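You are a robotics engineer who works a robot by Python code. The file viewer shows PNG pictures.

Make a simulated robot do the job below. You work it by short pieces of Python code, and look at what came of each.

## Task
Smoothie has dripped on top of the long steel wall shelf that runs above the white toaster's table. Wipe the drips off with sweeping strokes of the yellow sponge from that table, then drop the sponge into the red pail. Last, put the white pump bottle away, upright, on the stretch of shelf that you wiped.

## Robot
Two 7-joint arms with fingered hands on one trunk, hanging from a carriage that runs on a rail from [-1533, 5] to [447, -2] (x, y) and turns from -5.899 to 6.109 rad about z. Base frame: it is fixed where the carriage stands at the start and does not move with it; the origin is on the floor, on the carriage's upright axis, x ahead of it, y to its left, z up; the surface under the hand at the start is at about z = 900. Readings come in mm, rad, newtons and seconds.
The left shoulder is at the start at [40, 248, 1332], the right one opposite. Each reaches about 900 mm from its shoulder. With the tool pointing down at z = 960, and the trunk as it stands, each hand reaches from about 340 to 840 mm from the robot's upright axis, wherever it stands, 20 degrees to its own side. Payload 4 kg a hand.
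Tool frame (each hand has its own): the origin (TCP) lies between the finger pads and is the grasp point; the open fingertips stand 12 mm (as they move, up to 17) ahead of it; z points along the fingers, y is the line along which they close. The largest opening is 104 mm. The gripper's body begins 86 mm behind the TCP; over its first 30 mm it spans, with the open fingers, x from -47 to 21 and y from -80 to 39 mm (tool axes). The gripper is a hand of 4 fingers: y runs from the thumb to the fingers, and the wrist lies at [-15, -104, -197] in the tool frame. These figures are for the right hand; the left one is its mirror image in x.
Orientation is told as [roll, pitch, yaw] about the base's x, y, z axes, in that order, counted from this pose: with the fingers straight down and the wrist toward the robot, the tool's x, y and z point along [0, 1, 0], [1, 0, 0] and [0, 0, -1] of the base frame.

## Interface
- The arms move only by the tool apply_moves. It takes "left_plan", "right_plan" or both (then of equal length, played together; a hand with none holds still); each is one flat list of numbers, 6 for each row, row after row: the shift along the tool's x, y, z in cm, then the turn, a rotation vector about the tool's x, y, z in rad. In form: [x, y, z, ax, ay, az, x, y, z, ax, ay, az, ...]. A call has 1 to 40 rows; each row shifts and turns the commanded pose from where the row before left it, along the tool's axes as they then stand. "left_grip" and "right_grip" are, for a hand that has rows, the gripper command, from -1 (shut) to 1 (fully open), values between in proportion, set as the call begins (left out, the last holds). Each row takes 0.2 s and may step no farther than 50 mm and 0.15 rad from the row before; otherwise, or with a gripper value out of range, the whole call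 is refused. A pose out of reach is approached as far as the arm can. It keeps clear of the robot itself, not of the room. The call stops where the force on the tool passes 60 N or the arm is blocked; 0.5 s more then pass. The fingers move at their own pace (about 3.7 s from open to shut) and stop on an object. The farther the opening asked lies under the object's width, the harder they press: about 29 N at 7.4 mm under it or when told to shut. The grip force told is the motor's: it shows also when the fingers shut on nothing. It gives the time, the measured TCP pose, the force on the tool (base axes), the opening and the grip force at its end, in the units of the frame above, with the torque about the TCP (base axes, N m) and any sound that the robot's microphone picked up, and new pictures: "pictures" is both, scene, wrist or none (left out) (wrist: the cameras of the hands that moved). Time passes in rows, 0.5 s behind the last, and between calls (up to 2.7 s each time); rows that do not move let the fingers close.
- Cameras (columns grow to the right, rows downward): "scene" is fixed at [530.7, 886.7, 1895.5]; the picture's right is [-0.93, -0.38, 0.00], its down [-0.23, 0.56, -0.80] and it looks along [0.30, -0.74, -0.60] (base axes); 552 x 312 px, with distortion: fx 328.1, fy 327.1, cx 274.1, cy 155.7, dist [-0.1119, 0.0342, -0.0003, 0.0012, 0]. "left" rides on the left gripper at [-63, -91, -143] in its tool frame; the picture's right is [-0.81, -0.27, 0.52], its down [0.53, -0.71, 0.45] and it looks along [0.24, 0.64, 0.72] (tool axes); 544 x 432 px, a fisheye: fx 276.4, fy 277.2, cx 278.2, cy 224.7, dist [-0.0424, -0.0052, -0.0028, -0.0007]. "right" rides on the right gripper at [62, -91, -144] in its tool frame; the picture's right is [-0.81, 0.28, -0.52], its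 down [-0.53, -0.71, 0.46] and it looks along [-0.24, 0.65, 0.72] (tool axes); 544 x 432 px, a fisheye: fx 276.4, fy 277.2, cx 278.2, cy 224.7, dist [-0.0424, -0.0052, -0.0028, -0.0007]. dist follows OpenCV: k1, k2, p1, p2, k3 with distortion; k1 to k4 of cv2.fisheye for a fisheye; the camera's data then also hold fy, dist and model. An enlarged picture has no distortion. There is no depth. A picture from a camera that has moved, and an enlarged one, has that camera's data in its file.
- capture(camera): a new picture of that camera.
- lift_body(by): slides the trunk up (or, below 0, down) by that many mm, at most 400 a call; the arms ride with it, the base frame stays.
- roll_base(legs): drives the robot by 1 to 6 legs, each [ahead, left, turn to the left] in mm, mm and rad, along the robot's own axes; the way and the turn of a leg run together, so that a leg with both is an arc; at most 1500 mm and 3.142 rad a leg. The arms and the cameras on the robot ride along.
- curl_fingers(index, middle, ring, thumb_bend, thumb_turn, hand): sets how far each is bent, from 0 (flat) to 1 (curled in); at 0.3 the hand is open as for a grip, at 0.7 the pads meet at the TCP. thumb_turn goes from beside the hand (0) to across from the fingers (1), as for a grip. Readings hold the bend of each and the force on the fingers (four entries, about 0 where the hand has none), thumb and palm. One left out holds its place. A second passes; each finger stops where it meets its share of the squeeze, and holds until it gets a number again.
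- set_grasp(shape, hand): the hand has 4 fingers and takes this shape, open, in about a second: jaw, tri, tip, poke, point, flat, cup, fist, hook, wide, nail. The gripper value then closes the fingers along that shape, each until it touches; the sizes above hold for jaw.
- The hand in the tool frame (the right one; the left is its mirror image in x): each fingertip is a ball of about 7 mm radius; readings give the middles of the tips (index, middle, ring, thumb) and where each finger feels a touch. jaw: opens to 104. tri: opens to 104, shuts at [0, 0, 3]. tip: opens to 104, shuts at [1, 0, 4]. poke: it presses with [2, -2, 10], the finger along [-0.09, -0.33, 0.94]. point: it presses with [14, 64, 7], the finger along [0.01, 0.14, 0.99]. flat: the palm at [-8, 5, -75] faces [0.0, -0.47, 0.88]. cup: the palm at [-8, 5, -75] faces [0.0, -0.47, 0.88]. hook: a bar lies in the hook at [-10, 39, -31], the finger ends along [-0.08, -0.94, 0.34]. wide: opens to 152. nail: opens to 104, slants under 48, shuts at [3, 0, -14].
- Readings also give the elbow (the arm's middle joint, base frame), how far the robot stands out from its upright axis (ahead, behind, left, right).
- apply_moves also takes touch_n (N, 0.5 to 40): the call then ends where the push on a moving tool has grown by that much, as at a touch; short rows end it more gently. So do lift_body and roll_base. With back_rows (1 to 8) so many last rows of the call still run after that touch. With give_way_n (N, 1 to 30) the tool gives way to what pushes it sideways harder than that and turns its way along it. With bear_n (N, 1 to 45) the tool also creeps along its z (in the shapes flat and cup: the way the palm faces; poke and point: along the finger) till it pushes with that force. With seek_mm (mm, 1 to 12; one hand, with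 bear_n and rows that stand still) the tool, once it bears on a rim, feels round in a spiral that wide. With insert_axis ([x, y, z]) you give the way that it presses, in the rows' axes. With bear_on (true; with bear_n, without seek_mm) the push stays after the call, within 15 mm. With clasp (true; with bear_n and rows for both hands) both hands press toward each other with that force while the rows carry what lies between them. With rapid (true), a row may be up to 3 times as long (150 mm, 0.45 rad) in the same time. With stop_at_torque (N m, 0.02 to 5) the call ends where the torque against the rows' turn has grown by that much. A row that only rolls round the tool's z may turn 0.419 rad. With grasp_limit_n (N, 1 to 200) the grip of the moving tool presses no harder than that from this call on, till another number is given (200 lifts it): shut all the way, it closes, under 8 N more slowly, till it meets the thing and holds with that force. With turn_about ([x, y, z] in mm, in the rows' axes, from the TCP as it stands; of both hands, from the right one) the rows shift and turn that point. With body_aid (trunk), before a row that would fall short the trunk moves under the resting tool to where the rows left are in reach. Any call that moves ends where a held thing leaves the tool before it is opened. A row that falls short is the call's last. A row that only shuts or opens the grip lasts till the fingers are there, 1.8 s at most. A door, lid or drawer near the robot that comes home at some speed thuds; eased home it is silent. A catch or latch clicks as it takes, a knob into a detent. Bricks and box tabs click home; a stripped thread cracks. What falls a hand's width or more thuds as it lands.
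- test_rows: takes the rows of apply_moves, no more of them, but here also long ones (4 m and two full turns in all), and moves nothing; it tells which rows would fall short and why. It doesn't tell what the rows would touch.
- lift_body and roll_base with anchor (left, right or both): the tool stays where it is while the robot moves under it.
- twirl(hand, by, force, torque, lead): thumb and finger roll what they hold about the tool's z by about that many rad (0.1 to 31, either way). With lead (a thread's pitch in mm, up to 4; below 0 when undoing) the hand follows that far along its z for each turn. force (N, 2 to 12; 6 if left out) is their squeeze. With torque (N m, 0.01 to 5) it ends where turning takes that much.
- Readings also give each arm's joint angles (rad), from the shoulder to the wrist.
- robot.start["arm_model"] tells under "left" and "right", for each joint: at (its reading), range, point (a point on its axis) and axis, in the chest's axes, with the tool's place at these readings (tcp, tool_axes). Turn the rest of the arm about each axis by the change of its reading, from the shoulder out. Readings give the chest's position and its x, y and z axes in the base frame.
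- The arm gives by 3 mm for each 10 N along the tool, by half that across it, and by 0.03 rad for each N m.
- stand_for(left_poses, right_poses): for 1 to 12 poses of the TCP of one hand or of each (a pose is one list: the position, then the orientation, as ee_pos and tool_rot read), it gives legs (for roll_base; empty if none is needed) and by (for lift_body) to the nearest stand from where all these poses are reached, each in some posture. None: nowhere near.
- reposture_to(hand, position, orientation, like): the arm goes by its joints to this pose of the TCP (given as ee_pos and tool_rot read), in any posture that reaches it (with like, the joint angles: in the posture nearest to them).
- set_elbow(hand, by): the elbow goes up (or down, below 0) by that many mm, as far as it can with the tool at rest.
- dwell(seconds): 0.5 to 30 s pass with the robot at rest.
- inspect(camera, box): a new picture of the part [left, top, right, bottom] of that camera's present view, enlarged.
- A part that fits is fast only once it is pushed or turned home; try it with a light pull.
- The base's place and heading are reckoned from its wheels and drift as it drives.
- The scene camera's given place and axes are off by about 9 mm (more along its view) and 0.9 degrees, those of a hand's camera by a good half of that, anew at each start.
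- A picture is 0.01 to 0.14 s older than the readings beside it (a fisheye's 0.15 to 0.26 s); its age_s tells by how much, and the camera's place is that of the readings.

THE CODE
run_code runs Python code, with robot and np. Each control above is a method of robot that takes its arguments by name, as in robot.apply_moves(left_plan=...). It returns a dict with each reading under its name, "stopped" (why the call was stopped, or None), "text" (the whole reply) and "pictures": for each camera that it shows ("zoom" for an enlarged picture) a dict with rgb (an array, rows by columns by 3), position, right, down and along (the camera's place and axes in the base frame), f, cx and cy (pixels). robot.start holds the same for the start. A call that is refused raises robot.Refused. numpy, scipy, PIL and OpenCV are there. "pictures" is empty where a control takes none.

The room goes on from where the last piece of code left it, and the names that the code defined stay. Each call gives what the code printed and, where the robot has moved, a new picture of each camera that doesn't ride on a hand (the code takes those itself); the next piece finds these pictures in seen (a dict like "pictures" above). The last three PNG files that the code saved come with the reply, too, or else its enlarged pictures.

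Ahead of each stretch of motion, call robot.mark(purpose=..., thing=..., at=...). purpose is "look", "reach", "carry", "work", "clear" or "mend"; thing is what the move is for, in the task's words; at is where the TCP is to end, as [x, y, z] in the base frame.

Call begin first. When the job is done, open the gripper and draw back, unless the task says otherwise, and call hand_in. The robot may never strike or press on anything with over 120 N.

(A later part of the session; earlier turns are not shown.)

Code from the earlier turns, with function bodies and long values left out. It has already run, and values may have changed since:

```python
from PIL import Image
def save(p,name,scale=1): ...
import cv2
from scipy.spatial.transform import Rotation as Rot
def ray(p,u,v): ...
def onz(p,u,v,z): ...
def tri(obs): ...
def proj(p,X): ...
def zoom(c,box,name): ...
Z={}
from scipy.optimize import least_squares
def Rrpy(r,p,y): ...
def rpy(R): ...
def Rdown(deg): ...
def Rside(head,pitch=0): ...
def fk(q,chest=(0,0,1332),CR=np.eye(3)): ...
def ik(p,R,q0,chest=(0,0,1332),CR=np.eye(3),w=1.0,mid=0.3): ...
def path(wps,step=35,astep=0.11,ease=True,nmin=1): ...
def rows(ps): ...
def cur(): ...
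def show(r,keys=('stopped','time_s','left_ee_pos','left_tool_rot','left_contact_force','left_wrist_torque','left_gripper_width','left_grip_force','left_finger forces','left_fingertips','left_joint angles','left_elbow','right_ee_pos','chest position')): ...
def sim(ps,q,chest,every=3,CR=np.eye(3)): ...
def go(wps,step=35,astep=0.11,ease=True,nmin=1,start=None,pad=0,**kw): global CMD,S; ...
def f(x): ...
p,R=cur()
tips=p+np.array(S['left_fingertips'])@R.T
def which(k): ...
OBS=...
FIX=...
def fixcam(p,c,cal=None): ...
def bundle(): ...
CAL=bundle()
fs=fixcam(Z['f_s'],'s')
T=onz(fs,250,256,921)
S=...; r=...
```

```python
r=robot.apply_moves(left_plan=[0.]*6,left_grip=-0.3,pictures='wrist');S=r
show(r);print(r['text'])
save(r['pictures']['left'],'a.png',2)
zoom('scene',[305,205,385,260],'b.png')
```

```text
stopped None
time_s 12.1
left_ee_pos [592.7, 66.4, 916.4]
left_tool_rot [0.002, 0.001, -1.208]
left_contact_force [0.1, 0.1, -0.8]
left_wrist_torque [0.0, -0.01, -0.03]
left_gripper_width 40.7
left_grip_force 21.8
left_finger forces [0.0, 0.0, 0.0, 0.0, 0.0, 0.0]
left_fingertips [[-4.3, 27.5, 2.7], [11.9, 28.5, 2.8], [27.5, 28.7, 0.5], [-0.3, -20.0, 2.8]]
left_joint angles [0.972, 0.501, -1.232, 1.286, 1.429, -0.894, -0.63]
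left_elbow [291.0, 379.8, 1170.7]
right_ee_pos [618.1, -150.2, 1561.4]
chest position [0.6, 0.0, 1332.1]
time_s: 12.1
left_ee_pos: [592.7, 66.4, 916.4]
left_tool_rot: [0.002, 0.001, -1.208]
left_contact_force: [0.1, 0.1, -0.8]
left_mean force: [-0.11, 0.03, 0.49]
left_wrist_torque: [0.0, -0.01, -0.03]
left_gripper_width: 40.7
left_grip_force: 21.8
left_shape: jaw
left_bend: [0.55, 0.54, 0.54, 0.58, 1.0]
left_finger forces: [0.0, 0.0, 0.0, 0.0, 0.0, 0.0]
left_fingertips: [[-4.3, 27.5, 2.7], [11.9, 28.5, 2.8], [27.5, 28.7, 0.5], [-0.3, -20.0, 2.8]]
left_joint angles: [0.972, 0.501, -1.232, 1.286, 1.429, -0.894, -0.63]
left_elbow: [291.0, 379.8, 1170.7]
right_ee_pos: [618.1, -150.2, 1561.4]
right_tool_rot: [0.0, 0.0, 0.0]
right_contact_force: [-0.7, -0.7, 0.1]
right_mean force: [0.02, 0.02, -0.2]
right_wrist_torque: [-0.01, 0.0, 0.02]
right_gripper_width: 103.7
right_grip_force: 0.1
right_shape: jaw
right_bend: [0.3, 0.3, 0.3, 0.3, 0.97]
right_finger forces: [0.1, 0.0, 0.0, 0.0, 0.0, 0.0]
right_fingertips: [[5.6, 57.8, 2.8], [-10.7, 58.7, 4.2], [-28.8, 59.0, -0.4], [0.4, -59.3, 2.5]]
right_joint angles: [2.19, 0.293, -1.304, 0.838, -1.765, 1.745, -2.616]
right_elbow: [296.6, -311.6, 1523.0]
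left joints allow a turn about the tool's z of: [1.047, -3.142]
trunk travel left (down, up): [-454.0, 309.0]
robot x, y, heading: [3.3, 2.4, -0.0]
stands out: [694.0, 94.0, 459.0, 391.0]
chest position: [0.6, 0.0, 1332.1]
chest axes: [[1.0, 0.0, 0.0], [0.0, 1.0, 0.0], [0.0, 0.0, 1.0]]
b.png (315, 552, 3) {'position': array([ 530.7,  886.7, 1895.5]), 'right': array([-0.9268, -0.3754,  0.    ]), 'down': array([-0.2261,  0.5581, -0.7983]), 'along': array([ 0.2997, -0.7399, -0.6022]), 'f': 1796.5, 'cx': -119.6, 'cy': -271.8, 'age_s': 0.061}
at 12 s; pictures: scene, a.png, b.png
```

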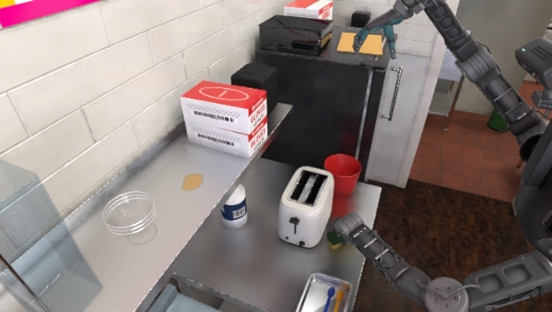

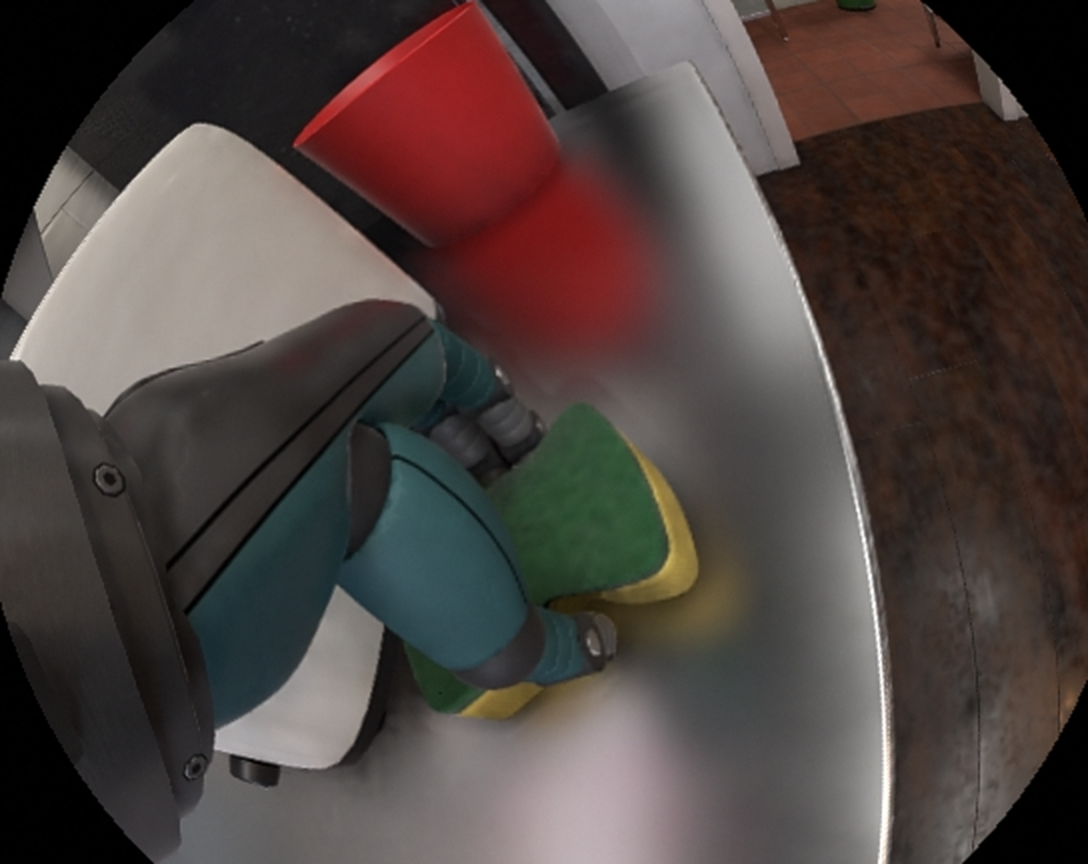

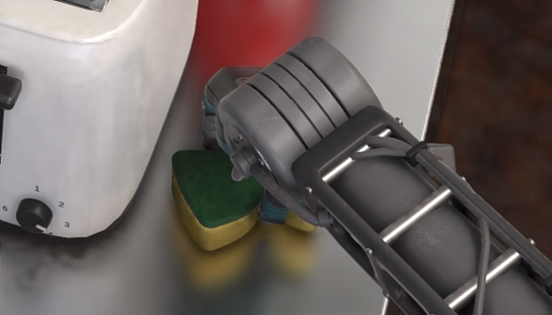

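```python
sc=fixcam(seen['scene'],'s')
for q_ in [(513,200),(520,230),(540,247),(517,52)]:
    o,d=ray(sc,*q_);print((o+d*(0-o[1])/d[1]).round(),(o+d*(100-o[1])/d[1]).round())
robot.mark(purpose='carry',thing='yellow sponge',at=[1000,262,1325])
r=go([((590,75,1010),Rdown(-69.5)),((615,170,1230),Rdown(-48)),((690,265,1360),Rdown(-30))],step=40,pictures='both')
show(r)
save(r['pictures']['left'],'a.png',2)
L2=r['pictures']['left']
uv=proj(sc,[r['left_ee_pos']])[0];print(uv)
Z['hold_s']=zoom('scene',[int(uv[0]-50),int(uv[1]-35),int(uv[0]+50),int(uv[1]+35)],'b.png')
uv=proj(L2,[[1022,112,1090]])[0];print(uv)
Z['b2']=zoom('left',[int(uv[0]-60),int(uv[1]-60),int(uv[0]+60),int(uv[1]+60)],'c.png')
```

```text
[ 117.    0. 1231.] [ 164.  100. 1306.]
[  51.    0. 1120.] [ 105.  100. 1208.]
[ -31.    0. 1069.] [  32.  100. 1162.]
[ 273.    0. 1663.] [ 302.  100. 1691.]
stopped None
time_s 15.9
left_ee_pos [688.0, 266.6, 1359.0]
left_tool_rot [-0.004, -0.001, -0.525]
left_contact_force [-0.6, -0.2, 0.1]
left_wrist_torque [0.04, -0.02, 0.01]
left_gripper_width 35.4
left_grip_force 0.1
left_finger forces [0.0, 0.0, 0.0, 0.0, 0.0, 0.0]
left_fingertips [[-6.1, 28.0, 4.2], [11.4, 26.1, 4.0], [28.3, 22.6, 1.1], [-0.7, -26.4, 3.6]]
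left_joint angles [1.667, 0.634, -1.026, 1.072, 1.412, -1.492, -0.112]
left_elbow [314.0, 418.4, 1371.6]
right_ee_pos [618.2, -150.3, 1561.4]
chest position [0.8, -0.2, 1331.3]
[310.20430794 177.42723356]
b.png (315, 552, 3) {'position': array([ 530.7,  886.7, 1895.5]), 'right': array([-0.9268, -0.3754,  0.    ]), 'down': array([-0.2261,  0.5581, -0.7983]), 'along': array([ 0.2997, -0.7399, -0.6022]), 'f': 1454.7, 'cx': 115.1, 'cy': 61.3, 'age_s': 0.081}
[282.79104534 185.2557431 ]
c.png (544, 544, 3) {'position': array([ 575.9,  259.1, 1501.3]), 'right': array([-0.6402, -0.5678, -0.5174]), 'down': array([-0.3548,  0.816 , -0.4565]), 'along': array([ 0.6814, -0.1086, -0.7238]), 'f': 1168.3, 'cx': 253.8, 'cy': 453.9, 'age_s': 0.193}
at 16 s; pictures: scene, a.png, b.png, c.png
```

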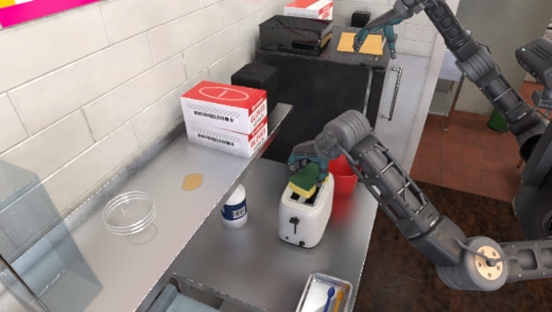

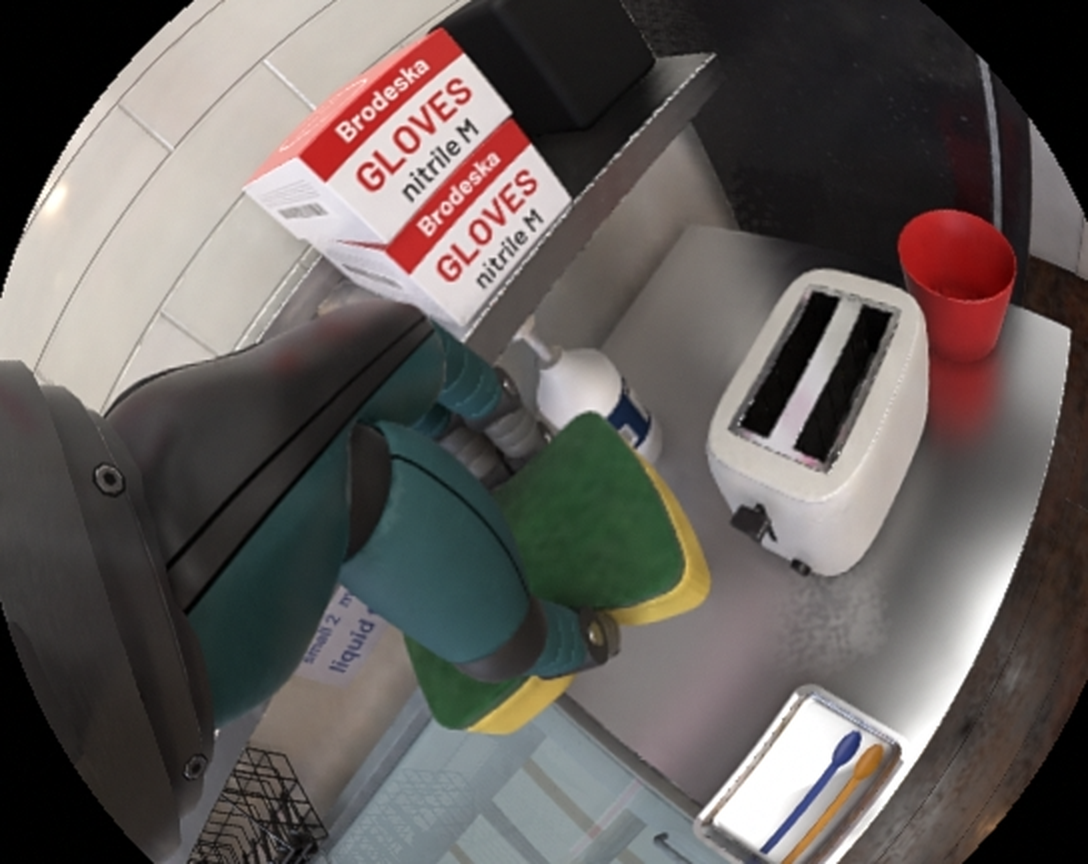

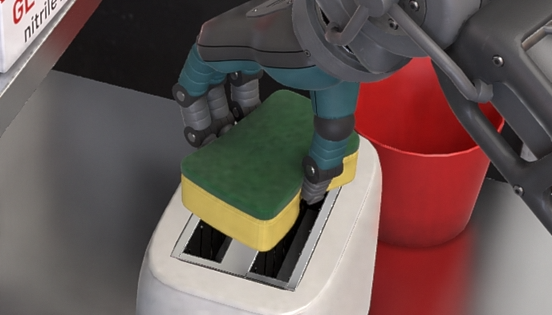

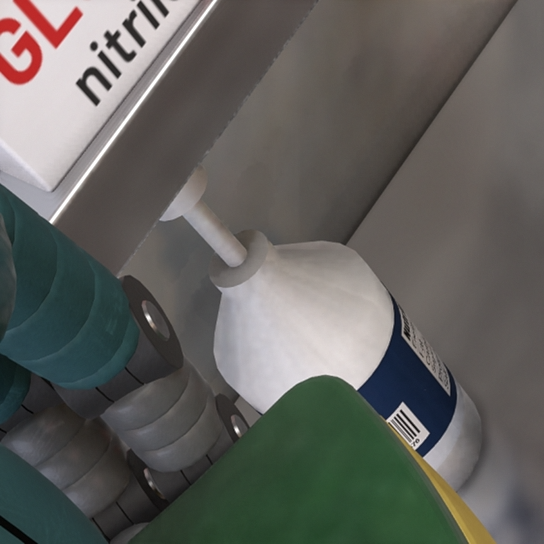

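```python
OBS['neck'].append(('l','b2',238,258));OBS['box'].append(('l','b2',51,193));OBS['bc1'].append(('l','b2',403,402));OBS['bc2'].append(('l','b2',429,433))
CAL=bundle()
def stain(p,c,z=1302):
    im=np.asarray(p['rgb']).astype(float);q=fixcam(p,c)
    xs=np.arange(880,1181,1.);ys=np.arange(170,521,1.)
    G=np.array([[x,y,z] for x in xs[::-1] for y in ys[::-1]]);uv=proj(q,G).reshape(len(xs),len(ys),2).astype(np.float32)
    top=cv2.remap(im.astype(np.uint8),uv[...,0],uv[...,1],cv2.INTER_LINEAR)
    t=top.astype(float);m=((t[...,0]-t[...,2])>35)&((t[...,1]-t[...,2])>20)
    pts=G[m.ravel()]
    if len(pts): print(len(pts),pts.min(0),pts.max(0),pts.mean(0).round())
    else: print('none')
    return top
t1=stain(Z['d_s'],'s');t2=stain(Z['d_l'],'l')
Image.fromarray(np.hstack([t1,t2])).save('a.png')
r=robot.roll_base(legs=[[315,0,0]]);S=r;show(r);print(r['robot x, y, heading'])
CMD=(cur()[0],Rdown(-30))
Z['w0']=zoom('scene',[130,110,280,215],'b.png')
```

```text
spA [636.8 117.1 925.5] [1.8 2.  5. ]
spB [659.5  56.  929.9] [1.9 2.  4.8]
spC [571.1  21.8 924.7] [1.4 2.  3.9]
spD [548.   83.1 924.3] [1.3 1.5 4.7]
slot1 [ 709.6  105.9 1088.7] [2.  1.7 3.7]
slot2 [ 808.7  106.1 1089.1] [2.5 1.8 3.9]
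slot4 [ 708.8  -75.1 1089.6] [2.1 2.2 3.8]
tc [ 500.4 -313.1  895.2] [1.8 3.7 2.9]
lever [ 759.9  163.2 1058.2] [2.3 1.7 4.1]
bc1 [982.4 115.9 996.7] [4.1 2.4 5.2]
bc2 [984.6 115.8 956.2] [4.3 2.5 5.6]
neck [1034.3  115.6 1110.5] [4.9 2.4 4.8]
drip [1009.9  344.5 1298.9] [4.5 2.4 3.4]
box [ 907.2  186.2 1299.9] [3.3 1.8 2.7]
boxtop [ 906.2  179.9 1468.2] [4.1 1.8 2.8]
[[ -1.021  -3.797 -20.371   0.006  -0.009  -0.001]
 [ -1.908  -2.116   6.632  -0.003  -0.002  -0.006]
 [ -0.41   -0.865   0.669   0.001   0.001   0.004]] 25.976994146551117 2.301048492999419
3393 [ 981.  310. 1302.] [1041.  384. 1302.] [1010.  347. 1302.]
3364 [ 977.  263. 1302.] [1150.  380. 1302.] [1006.  343. 1302.]
stopped None
time_s 18.4
left_ee_pos [997.7, 268.4, 1358.0]
left_tool_rot [0.0, 0.0, -0.516]
left_contact_force [0.2, 0.4, -0.1]
left_wrist_torque [0.0, 0.01, 0.03]
left_gripper_width 35.4
left_grip_force 0.2
left_finger forces [0.0, 0.1, 0.0, 0.0, 0.0, 0.0]
left_fingertips [[-6.1, 28.0, 4.2], [11.4, 26.1, 4.0], [28.3, 22.6, 1.1], [-0.7, -26.4, 3.6]]
left_joint angles [1.667, 0.635, -1.026, 1.075, 1.408, -1.489, -0.106]
left_elbow [625.3, 421.9, 1374.3]
right_ee_pos [929.6, -149.8, 1560.1]
chest position [312.0, -0.9, 1331.9]
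[311.4, -2.4, -0.001]
b.png (315, 552, 3) {'position': array([ 530.7,  886.7, 1895.5]), 'right': array([-0.9268, -0.3754,  0.    ]), 'down': array([-0.2261,  0.5581, -0.7983]), 'along': array([ 0.2997, -0.7399, -0.6022]), 'f': 955.1, 'cx': 482.7, 'cy': 136.6, 'age_s': 0.089}
at 18 s; pictures: scene, a.png, b.png
```

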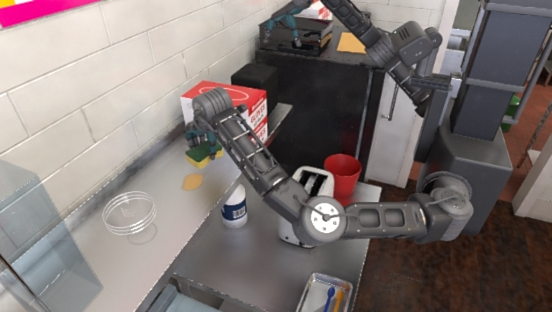

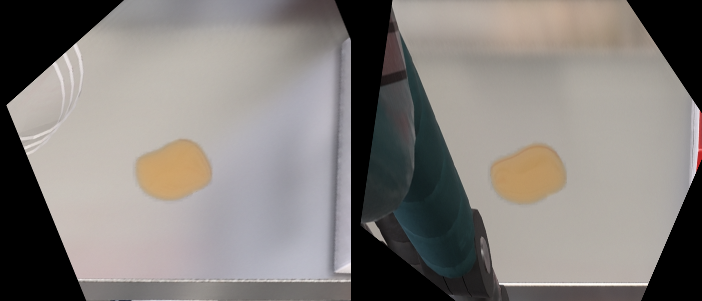

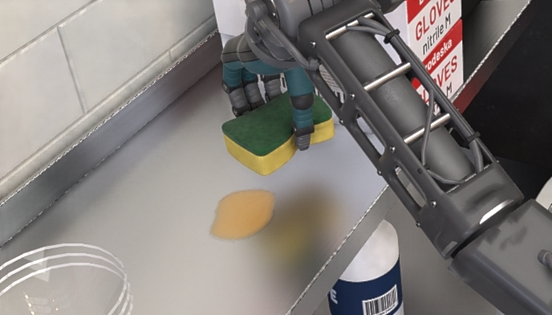

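```python
robot.mark(purpose='work',thing='smoothie drips on the shelf',at=[1006,262,1317])
r=go([((1006,262,1335),Rdown(-30)),((1006,262,1312),Rdown(-30))],step=5,ease=False,touch_n=3,pictures='wrist')
show(r)
save(r['pictures']['left'],'a.png',2)
Z['w1']=zoom('scene',[160,135,260,200],'b.png')
```

```text
stopped None
time_s 20.9
left_ee_pos [1006.7, 260.2, 1314.6]
left_tool_rot [0.0, -0.002, -0.516]
left_contact_force [-0.9, -0.3, 2.3]
left_wrist_torque [0.01, -0.03, -0.03]
left_gripper_width 35.6
left_grip_force 0.7
left_finger forces [0.1, 0.0, 0.1, 0.0, 0.0, 0.1]
left_fingertips [[-6.1, 28.0, 4.2], [11.4, 26.1, 4.0], [26.7, 22.8, 1.1], [-0.7, -26.4, 3.6]]
left_joint angles [1.581, 0.649, -1.028, 1.126, 1.384, -1.419, -0.093]
left_elbow [623.8, 425.2, 1350.6]
right_ee_pos [930.2, -148.9, 1560.5]
chest position [311.8, -1.4, 1332.3]
b.png (315, 552, 3) {'position': array([ 530.7,  886.7, 1895.5]), 'right': array([-0.9268, -0.3754,  0.    ]), 'down': array([-0.2261,  0.5581, -0.7983]), 'along': array([ 0.2997, -0.7399, -0.6022]), 'f': 1558.1, 'cx': 585.0, 'cy': 99.8, 'age_s': 0.057}
at 21 s; pictures: scene, a.png, b.png
```

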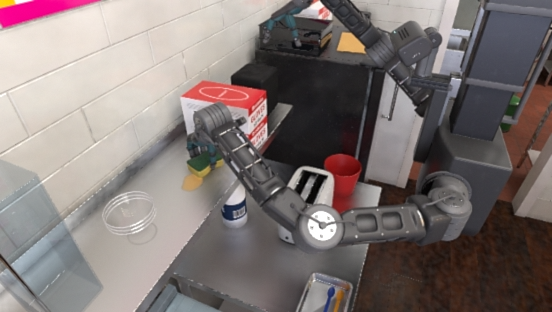

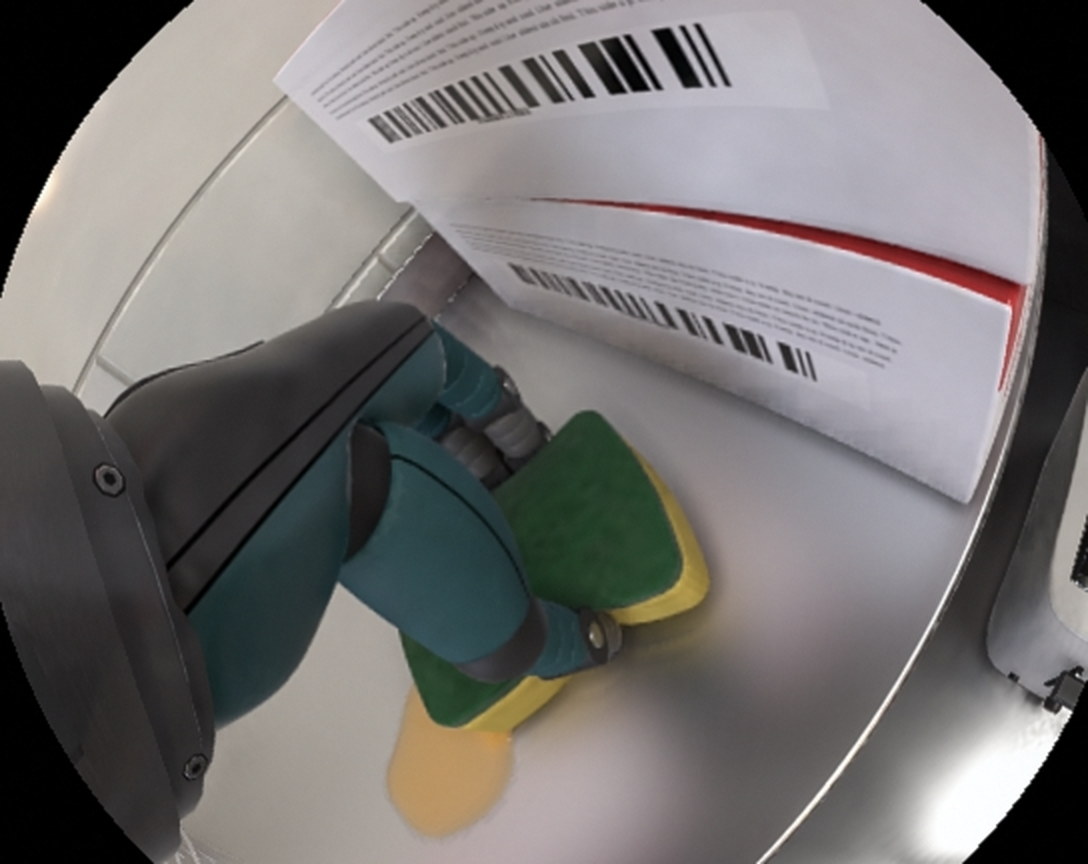

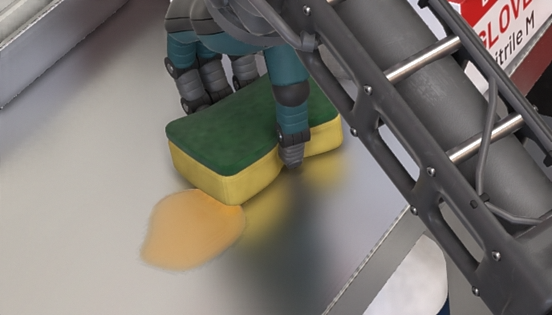

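```python
Z['w2']=zoom('left',[270,280,360,370],'a.png')
Z['w3']=zoom('left',[440,200,520,280],'b.png')
Z['w4']=zoom('right',[0,80,140,220],'c.png')
```

```text
a.png (544, 544, 3) {'position': array([ 896.2,  252.4, 1457.3]), 'right': array([-0.6372, -0.5718, -0.5168]), 'down': array([-0.358 ,  0.8134, -0.4585]), 'along': array([ 0.6825, -0.1071, -0.723 ]), 'f': 1329.9, 'cx': 64.5, 'cy': -269.5, 'age_s': 0.202}
b.png (544, 544, 3) {'position': array([ 896.2,  252.4, 1457.3]), 'right': array([-0.6372, -0.5718, -0.5168]), 'down': array([-0.358 ,  0.8134, -0.4585]), 'along': array([ 0.6825, -0.1071, -0.723 ]), 'f': 833.4, 'cx': -564.5, 'cy': 200.7, 'age_s': 0.202}
c.png (544, 544, 3) {'position': array([ 838.4,  -87.5, 1703.1]), 'right': array([ 0.2762, -0.8101,  0.5173]), 'down': array([-0.7108, -0.5344, -0.4573]), 'along': array([ 0.6468, -0.2414, -0.7235]), 'f': 255.9, 'cx': 548.7, 'cy': 548.7, 'age_s': 0.186}
at 21 s; pictures: a.png, b.png, c.png
```

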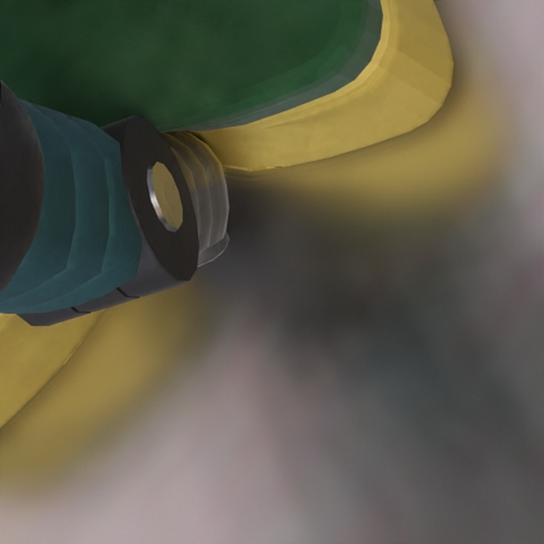

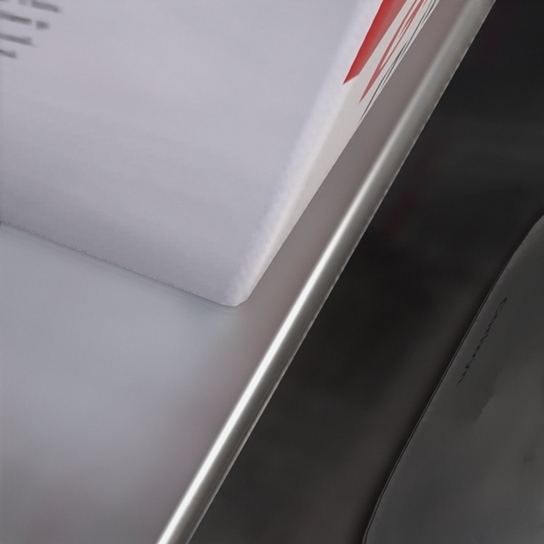

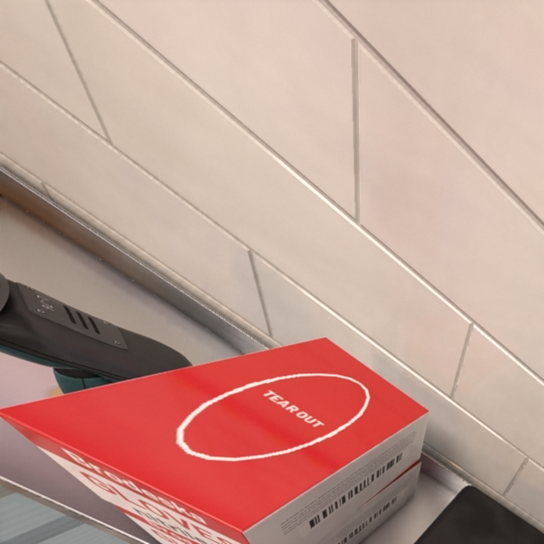

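```python
hs=fixcam(Z['h_s'],'s');hr=fixcam(Z['h_r'],'r')
print([onz(hs,*q,1300).round() for q in [(141,283),(208,264),(165,298),(185,250)]])
def f(x):
    return [np.linalg.norm(onz(p,*q,x[2])[:2]-x[:2])-x[3] for p,qs in((hs,[(83,235),(105,200),(160,181),(202,205),(180,243),(120,262)]),(hr,[(171,210),(200,207),(270,234),(305,274),(270,273),(210,245)])) for q in qs]
o=least_squares(f,[1025,545,1367,65]);print('bowl',o.x.round(1),np.abs(o.fun).max())
yend=min(415,o.x[1]-o.x[3]-62);print(yend)
robot.mark(purpose='work',thing='smoothie drips on the shelf',at=[1006,float(yend),1313])
z=CMD[0][2]
r=go([((1006,yend,z),Rdown(-30))],step=18,bear_n=4,pictures='wrist')
show(r)
save(r['pictures']['left'],'a.png',2)
Z['w1']=zoom('scene',[110,135,250,235],'b.png')
```

```text
[array([1043.,  579., 1300.]), array([ 993.,  530., 1300.]), array([1005.,  584., 1300.]), array([1031.,  523., 1300.])]
bowl [1043.6  548.  1370.    59.4] 3.51292677844863
415
stopped None
time_s 23.5
left_ee_pos [1006.3, 413.5, 1312.4]
left_tool_rot [-0.002, -0.005, -0.514]
left_contact_force [0.6, -1.9, 3.8]
left_wrist_torque [0.0, 0.01, 0.0]
left_gripper_width 36.5
left_grip_force 0.8
left_finger forces [0.1, 0.0, 0.0, 0.1, 1.0, 0.0]
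left_fingertips [[-6.1, 28.0, 4.2], [11.4, 26.1, 4.0], [26.7, 22.8, 1.1], [-2.7, -27.1, 3.7]]
left_joint angles [1.597, 0.744, -0.937, 0.85, 1.429, -1.48, -0.456]
left_elbow [604.0, 450.0, 1357.9]
right_ee_pos [930.3, -149.0, 1560.6]
chest position [311.9, -1.4, 1332.3]
b.png (315, 552, 3) {'position': array([ 530.7,  886.7, 1895.5]), 'right': array([-0.9268, -0.3754,  0.    ]), 'down': array([-0.2261,  0.5581, -0.7983]), 'along': array([ 0.2997, -0.7399, -0.6022]), 'f': 993.4, 'cx': 570.1, 'cy': 64.6, 'age_s': 0.097}
at 24 s; pictures: scene, a.png, b.png
```

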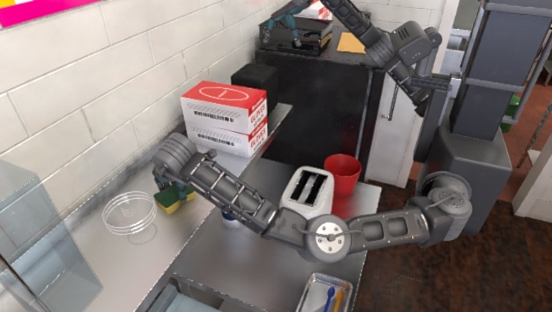

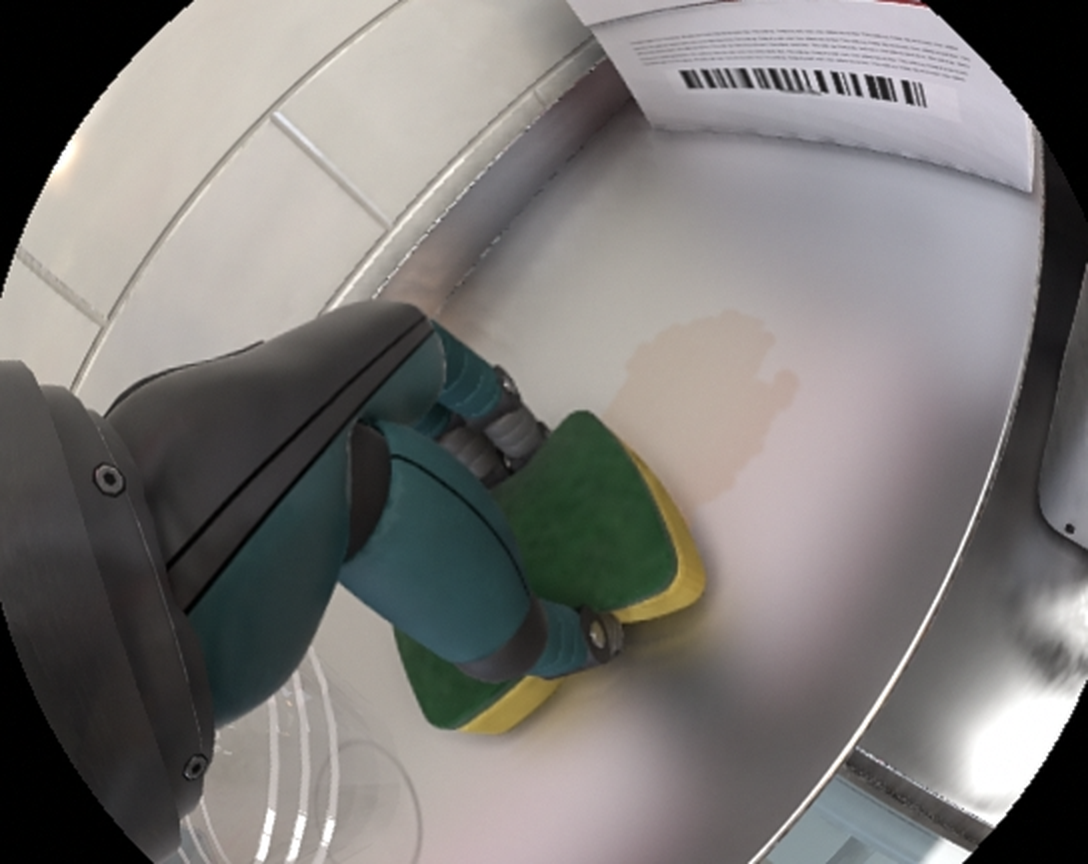

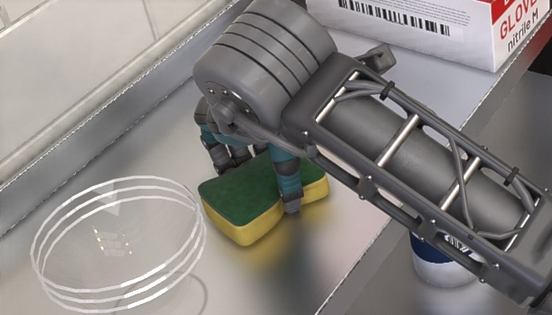

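```python
def strokes(pts,step=18,**kw):
    global S,CMD
    ps=[CMD];z=CMD[0][2]
    for x,y in pts:
        ps+=path([ps[-1],(np.array([x,y,z],float),Rdown(-30))],step,0.1)[1:]
    r=robot.apply_moves(left_plan=rows(ps),**kw);S=r;CMD=cur();return r
robot.mark(purpose='work',thing='smoothie drips on the shelf',at=[1000,418,1313])
r=strokes([(1012,265),(1000,418)],bear_n=3,pictures='wrist')
show(r)
save(r['pictures']['left'],'a.png',2)
Z['w2']=zoom('left',[270,110,450,290],'b.png')
```

```text
stopped None
time_s 28.3
left_ee_pos [999.4, 418.5, 1313.0]
left_tool_rot [0.001, -0.002, -0.524]
left_contact_force [-1.0, -1.5, 3.6]
left_wrist_torque [0.02, -0.05, 0.0]
left_gripper_width 36.7
left_grip_force 0.7
left_finger forces [0.0, 0.0, 0.0, 0.1, 0.1, 0.0]
left_fingertips [[-6.1, 28.0, 4.2], [10.7, 26.9, 4.1], [27.9, 25.4, 1.1], [-1.6, -27.4, 4.0]]
left_joint angles [1.559, 0.75, -0.859, 0.881, 1.382, -1.511, -0.461]
left_elbow [600.6, 451.6, 1348.4]
right_ee_pos [930.3, -149.0, 1560.5]
chest position [311.9, -1.4, 1332.3]
b.png (544, 544, 3) {'position': array([ 889.3,  411.1, 1455.4]), 'right': array([-0.6414, -0.5645, -0.5195]), 'down': array([-0.3488,  0.8176, -0.458 ]), 'along': array([ 0.6833, -0.1126, -0.7213]), 'f': 651.5, 'cx': 20.5, 'cy': 352.8, 'age_s': 0.192}
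at 28 s; pictures: scene, a.png, b.png
```

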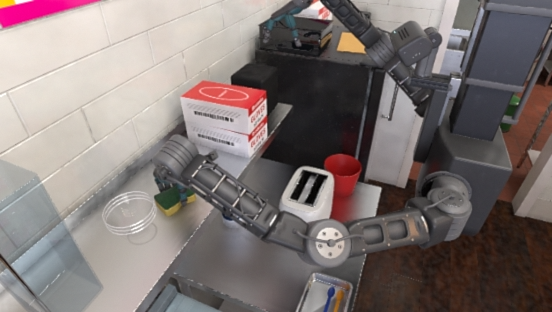

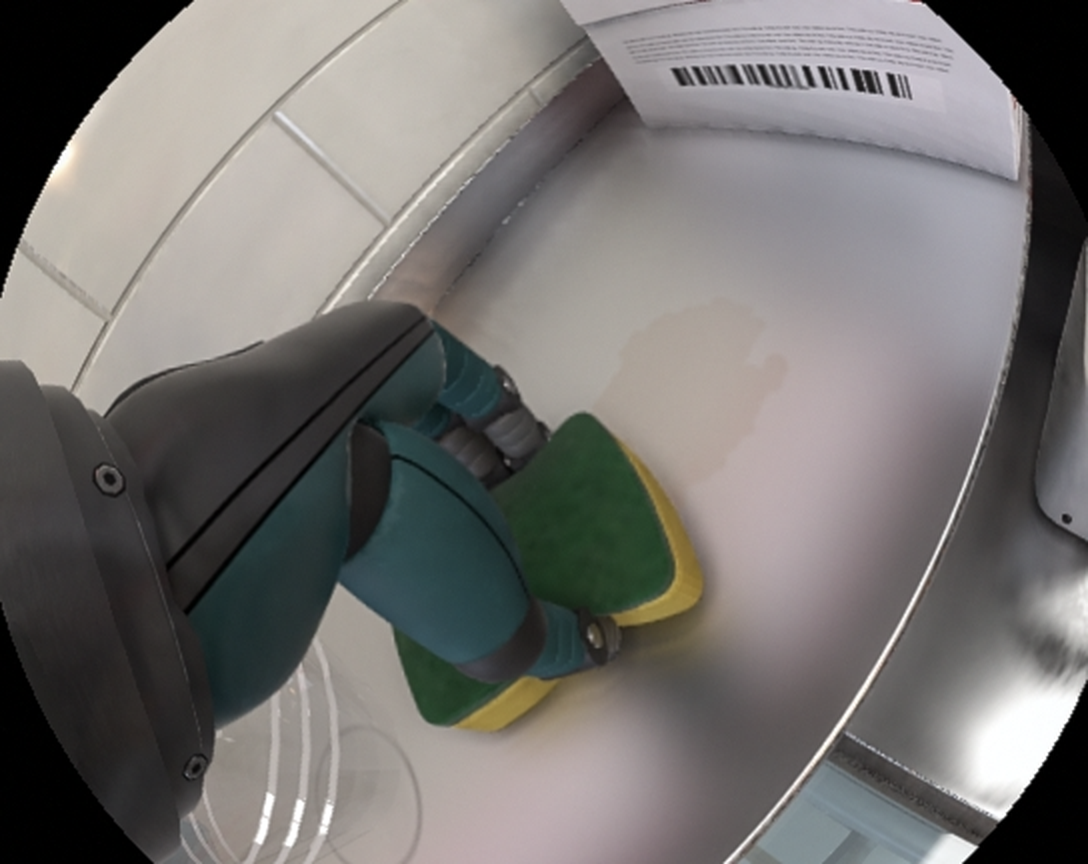

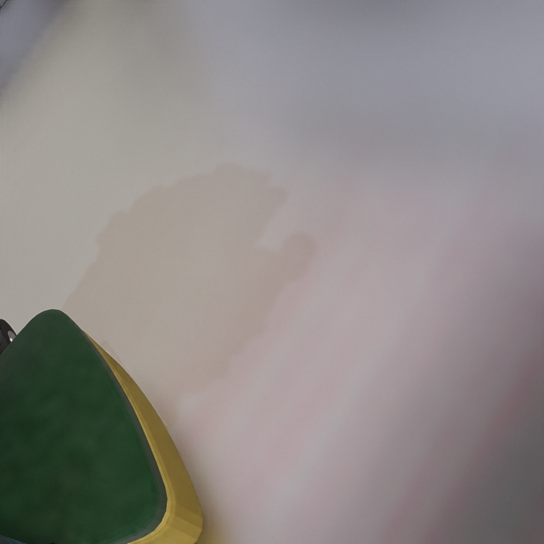

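```python
w=fixcam(Z['w2'],'l');print([onz(w,*q,1300).round() for q in [(65,300),(105,220),(230,163),(316,243),(180,410)]])
W=[Z['w2']]
r=strokes([(1008,265),(1016,418),(1002,265),(1004,418)],step=20,bear_n=4,pictures='wrist')
show(r)
save(r['pictures']['left'],'a.png',2)
W.append(zoom('left',[270,110,450,290],'b.png'))
```

```text
[array([1038.,  364., 1300.]), array([1044.,  333., 1300.]), array([1014.,  303., 1300.]), array([ 975.,  322., 1300.]), array([ 981.,  379., 1300.])]
stopped None
time_s 36.7
left_ee_pos [1004.5, 418.1, 1311.8]
left_tool_rot [-0.003, 0.002, -0.523]
left_contact_force [-0.2, -1.8, 5.5]
left_wrist_torque [-0.02, -0.01, 0.0]
left_gripper_width 36.7
left_grip_force 1.4
left_finger forces [0.0, 0.0, 0.0, 0.0, 1.0, 0.0]
left_fingertips [[-6.1, 28.0, 4.2], [10.7, 26.9, 4.1], [27.9, 25.4, 1.1], [-1.6, -27.4, 4.0]]
left_joint angles [1.531, 0.696, -0.74, 0.836, 1.278, -1.552, -0.487]
left_elbow [612.3, 440.5, 1343.4]
right_ee_pos [930.4, -149.0, 1560.6]
chest position [312.0, -1.4, 1332.3]
b.png (544, 544, 3) {'position': array([ 894.6,  410.7, 1456.9]), 'right': array([-0.6431, -0.5673, -0.5143]), 'down': array([-0.3545,  0.8159, -0.4567]), 'along': array([ 0.6788, -0.1113, -0.7258]), 'f': 651.5, 'cx': 20.5, 'cy': 352.8, 'age_s': 0.194}
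at 37 s; pictures: scene, a.png, b.png
```

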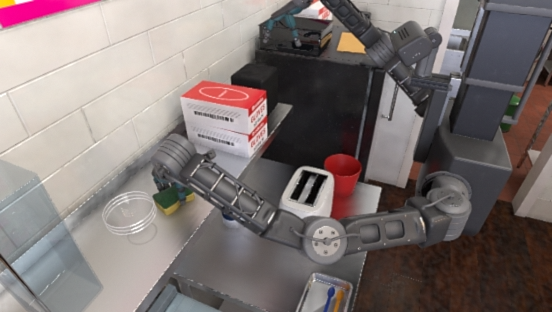

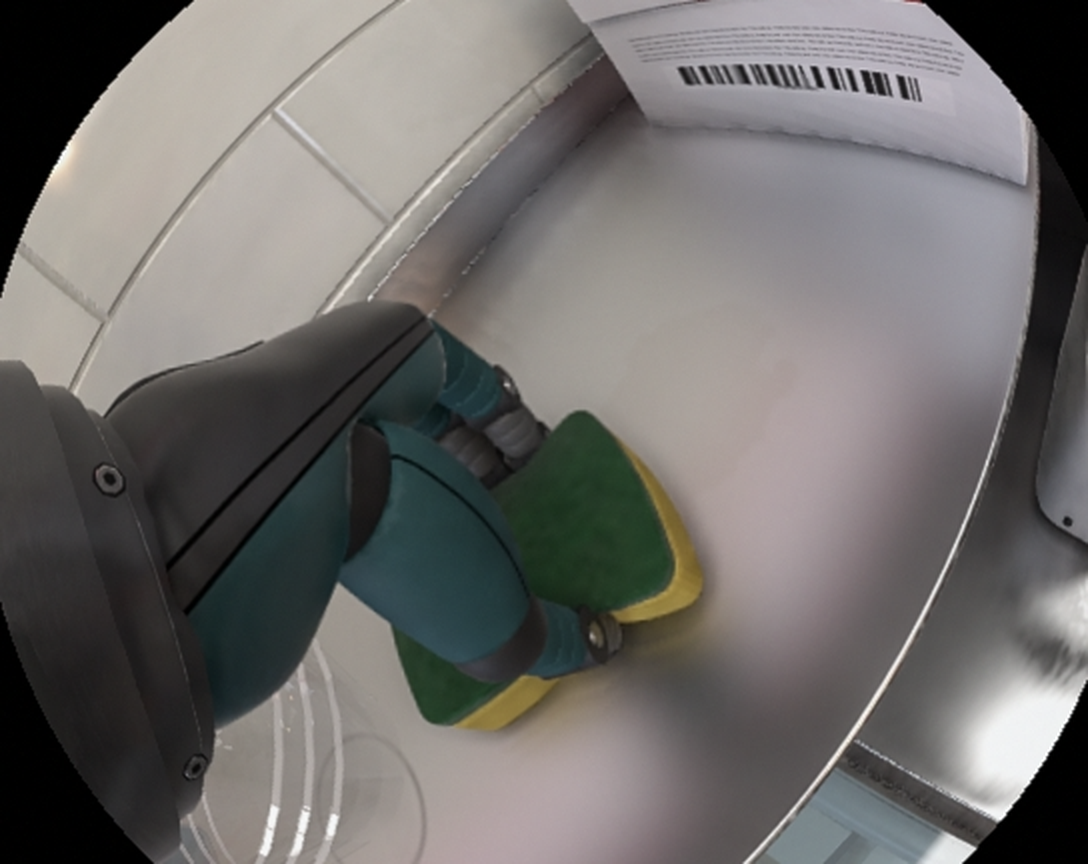

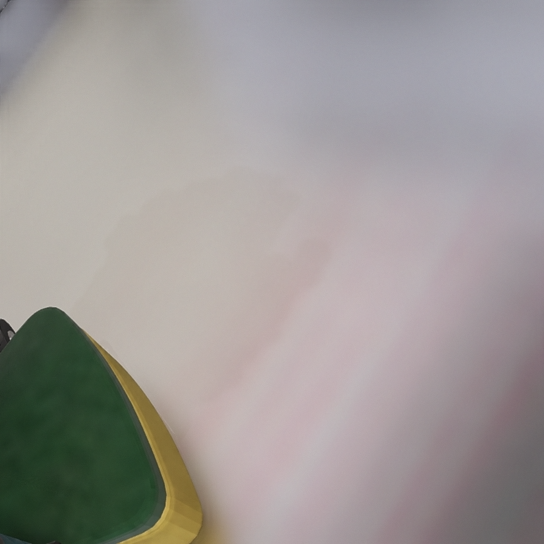

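```python
r=strokes([(988,265),(992,418),(1016,265),(1012,418)],step=20,bear_n=4,pictures='wrist')
show(r)
save(r['pictures']['left'],'a.png',2)
W.append(zoom('left',[270,110,450,290],'b.png'))
def enh(p):
    im=np.asarray(p['rgb']).astype(np.float32);d=cv2.GaussianBlur(im,(0,0),2)-cv2.GaussianBlur(im,(0,0),18)
    return np.clip(128+d*20,0,255).astype(np.uint8)
Image.fromarray(np.hstack([enh(w) for w in W])).save('c.png')
```

```text
stopped None
time_s 45.1
left_ee_pos [1010.4, 418.1, 1313.5]
left_tool_rot [-0.003, 0.002, -0.523]
left_contact_force [0.3, -1.2, 2.8]
left_wrist_torque [0.02, -0.05, 0.02]
left_gripper_width 35.8
left_grip_force 0.5
left_finger forces [0.0, 0.1, 0.1, 0.0, 0.0, 0.0]
left_fingertips [[-5.9, 29.3, 5.0], [11.7, 26.8, 5.0], [27.9, 25.4, 1.1], [-2.3, -26.1, 3.7]]
left_joint angles [1.531, 0.639, -0.651, 0.77, 1.185, -1.573, -0.527]
left_elbow [618.7, 428.9, 1342.8]
right_ee_pos [930.3, -149.0, 1560.6]
chest position [311.9, -1.3, 1332.2]
b.png (544, 544, 3) {'position': array([ 901.2,  409.6, 1456.8]), 'right': array([-0.6433, -0.5669, -0.5146]), 'down': array([-0.354 ,  0.8163, -0.4566]), 'along': array([ 0.6789, -0.1115, -0.7258]), 'f': 651.5, 'cx': 20.5, 'cy': 352.8, 'age_s': 0.197}
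at 45 s; pictures: scene, a.png, b.png, c.png
```

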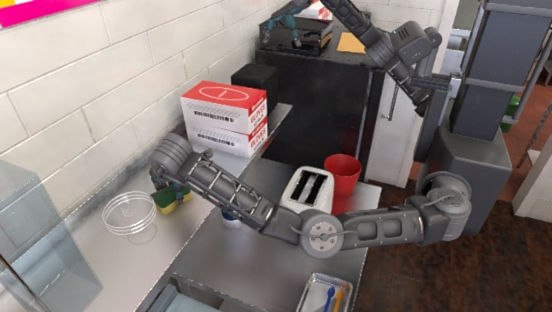

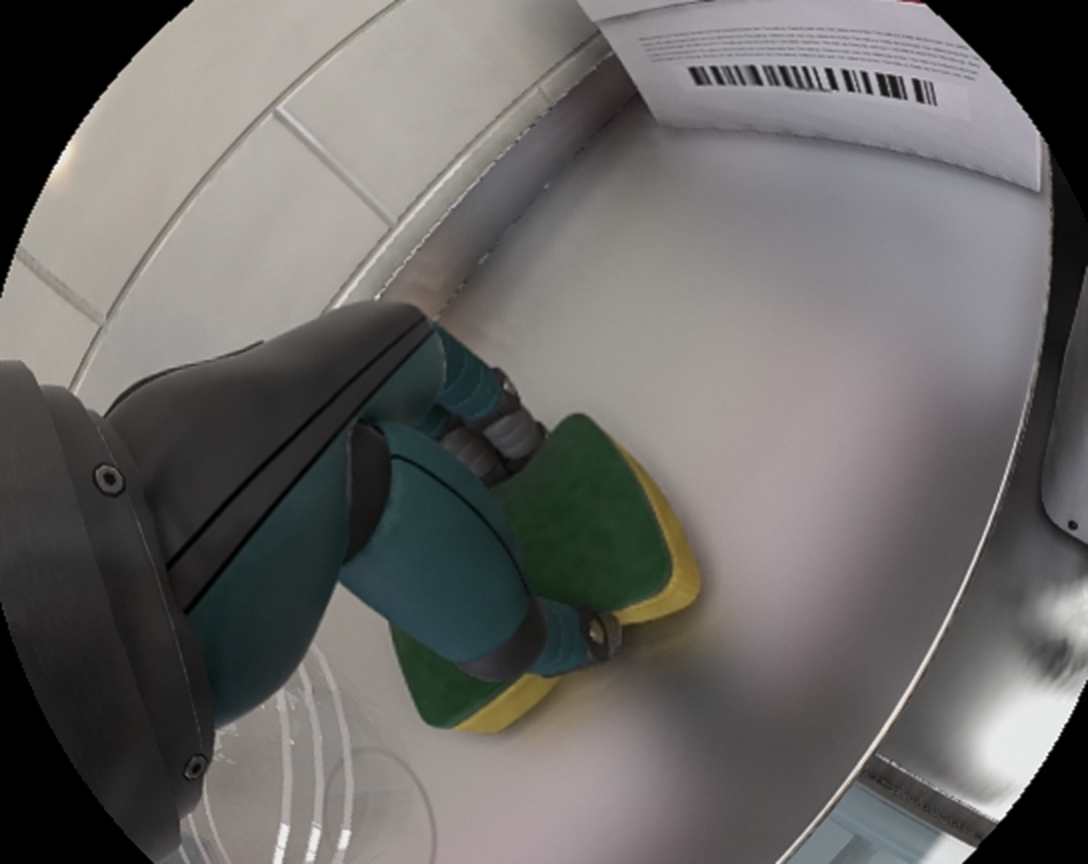

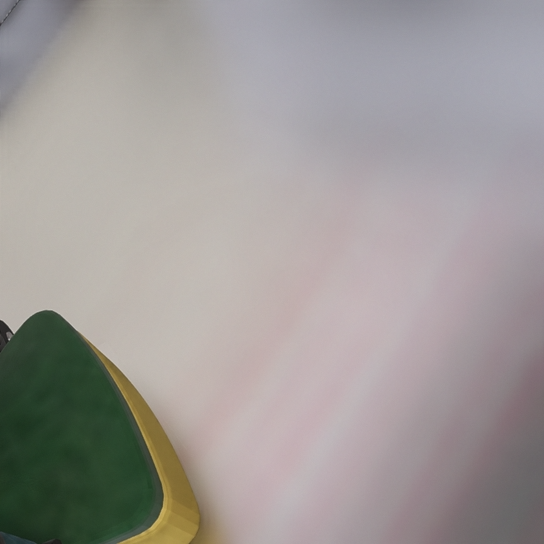

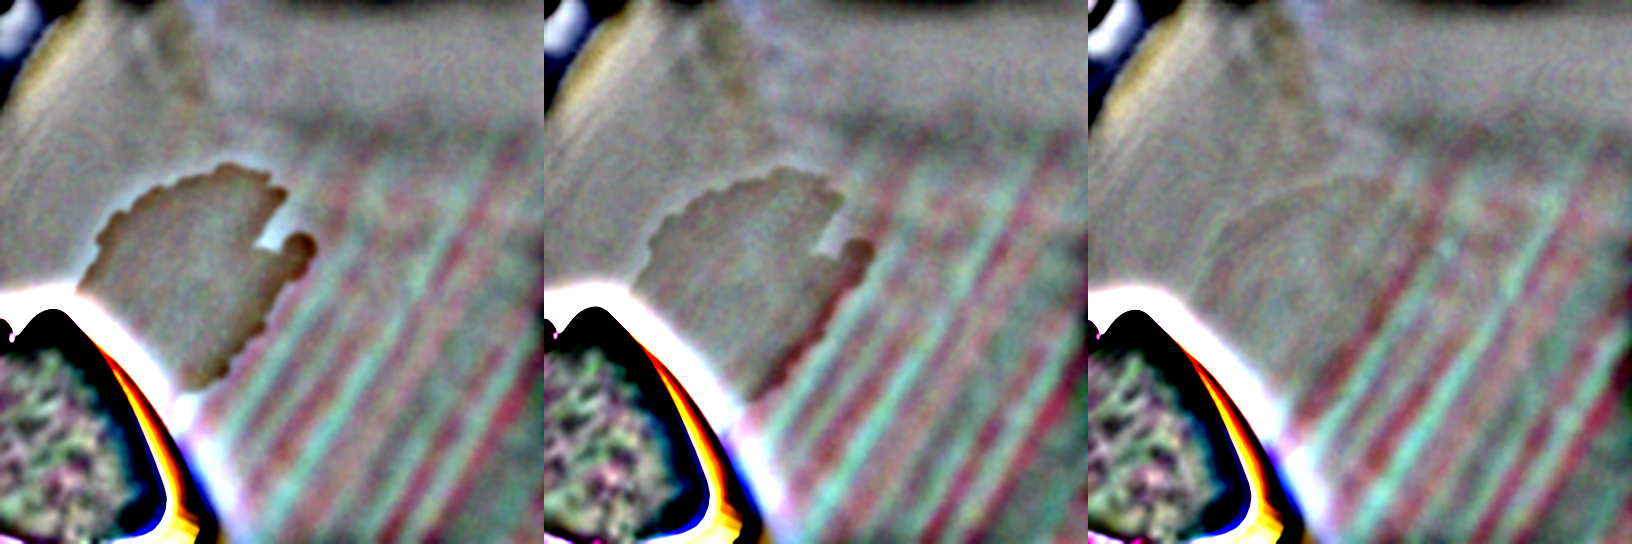

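```python
robot.mark(purpose='work',thing='smoothie drips on the shelf',at=[1010,265,1313])
r=strokes([(1010,265)],step=20,bear_n=4,pictures='wrist')
show(r)
save(r['pictures']['left'],'a.png',2)
a=zoom('left',[150,300,310,432],'x.png');b=zoom('scene',[120,155,240,230],'b.png')
H=np.zeros((544,544*2+552,3),np.uint8);H[:,:544]=a['rgb'];H[:,544:1088]=enh(a);H[:315,1088:]=enh(b)
Image.fromarray(H).save('c.png')
save(r['pictures']['left'],'a.png',2)
```

```text
stopped None
time_s 47.5
left_ee_pos [1012.0, 265.3, 1313.7]
left_tool_rot [0.006, 0.0, -0.522]
left_contact_force [-0.1, 1.5, 4.8]
left_wrist_torque [0.02, -0.02, -0.04]
left_gripper_width 35.5
left_grip_force 0.1
left_finger forces [0.1, 0.1, 0.0, 0.0, 0.7, 0.0]
left_fingertips [[-4.8, 28.0, 3.5], [12.0, 26.3, 3.9], [27.9, 25.4, 1.1], [0.0, -27.4, 4.0]]
left_joint angles [1.431, 0.527, -0.675, 1.094, 1.114, -1.571, -0.175]
left_elbow [641.1, 394.3, 1317.3]
right_ee_pos [930.4, -148.8, 1560.6]
chest position [312.0, -1.1, 1332.3]
x.png (544, 544, 3) {'position': array([ 900.6,  257.2, 1456.4]), 'right': array([-0.6416, -0.5625, -0.5215]), 'down': array([-0.352 ,  0.82  , -0.4514]), 'along': array([ 0.6815, -0.1061, -0.7241]), 'f': 648.5, 'cx': 446.6, 'cy': -179.6, 'age_s': 0.188}
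b.png (315, 552, 3) {'position': array([ 530.7,  886.7, 1895.5]), 'right': array([-0.9268, -0.3754,  0.    ]), 'down': array([-0.2261,  0.5581, -0.7983]), 'along': array([ 0.2997, -0.7399, -0.6022]), 'f': 1328.4, 'cx': 667.4, 'cy': 2.8, 'age_s': 0.076}
at 48 s; pictures: scene, b.png, c.png, a.png
```

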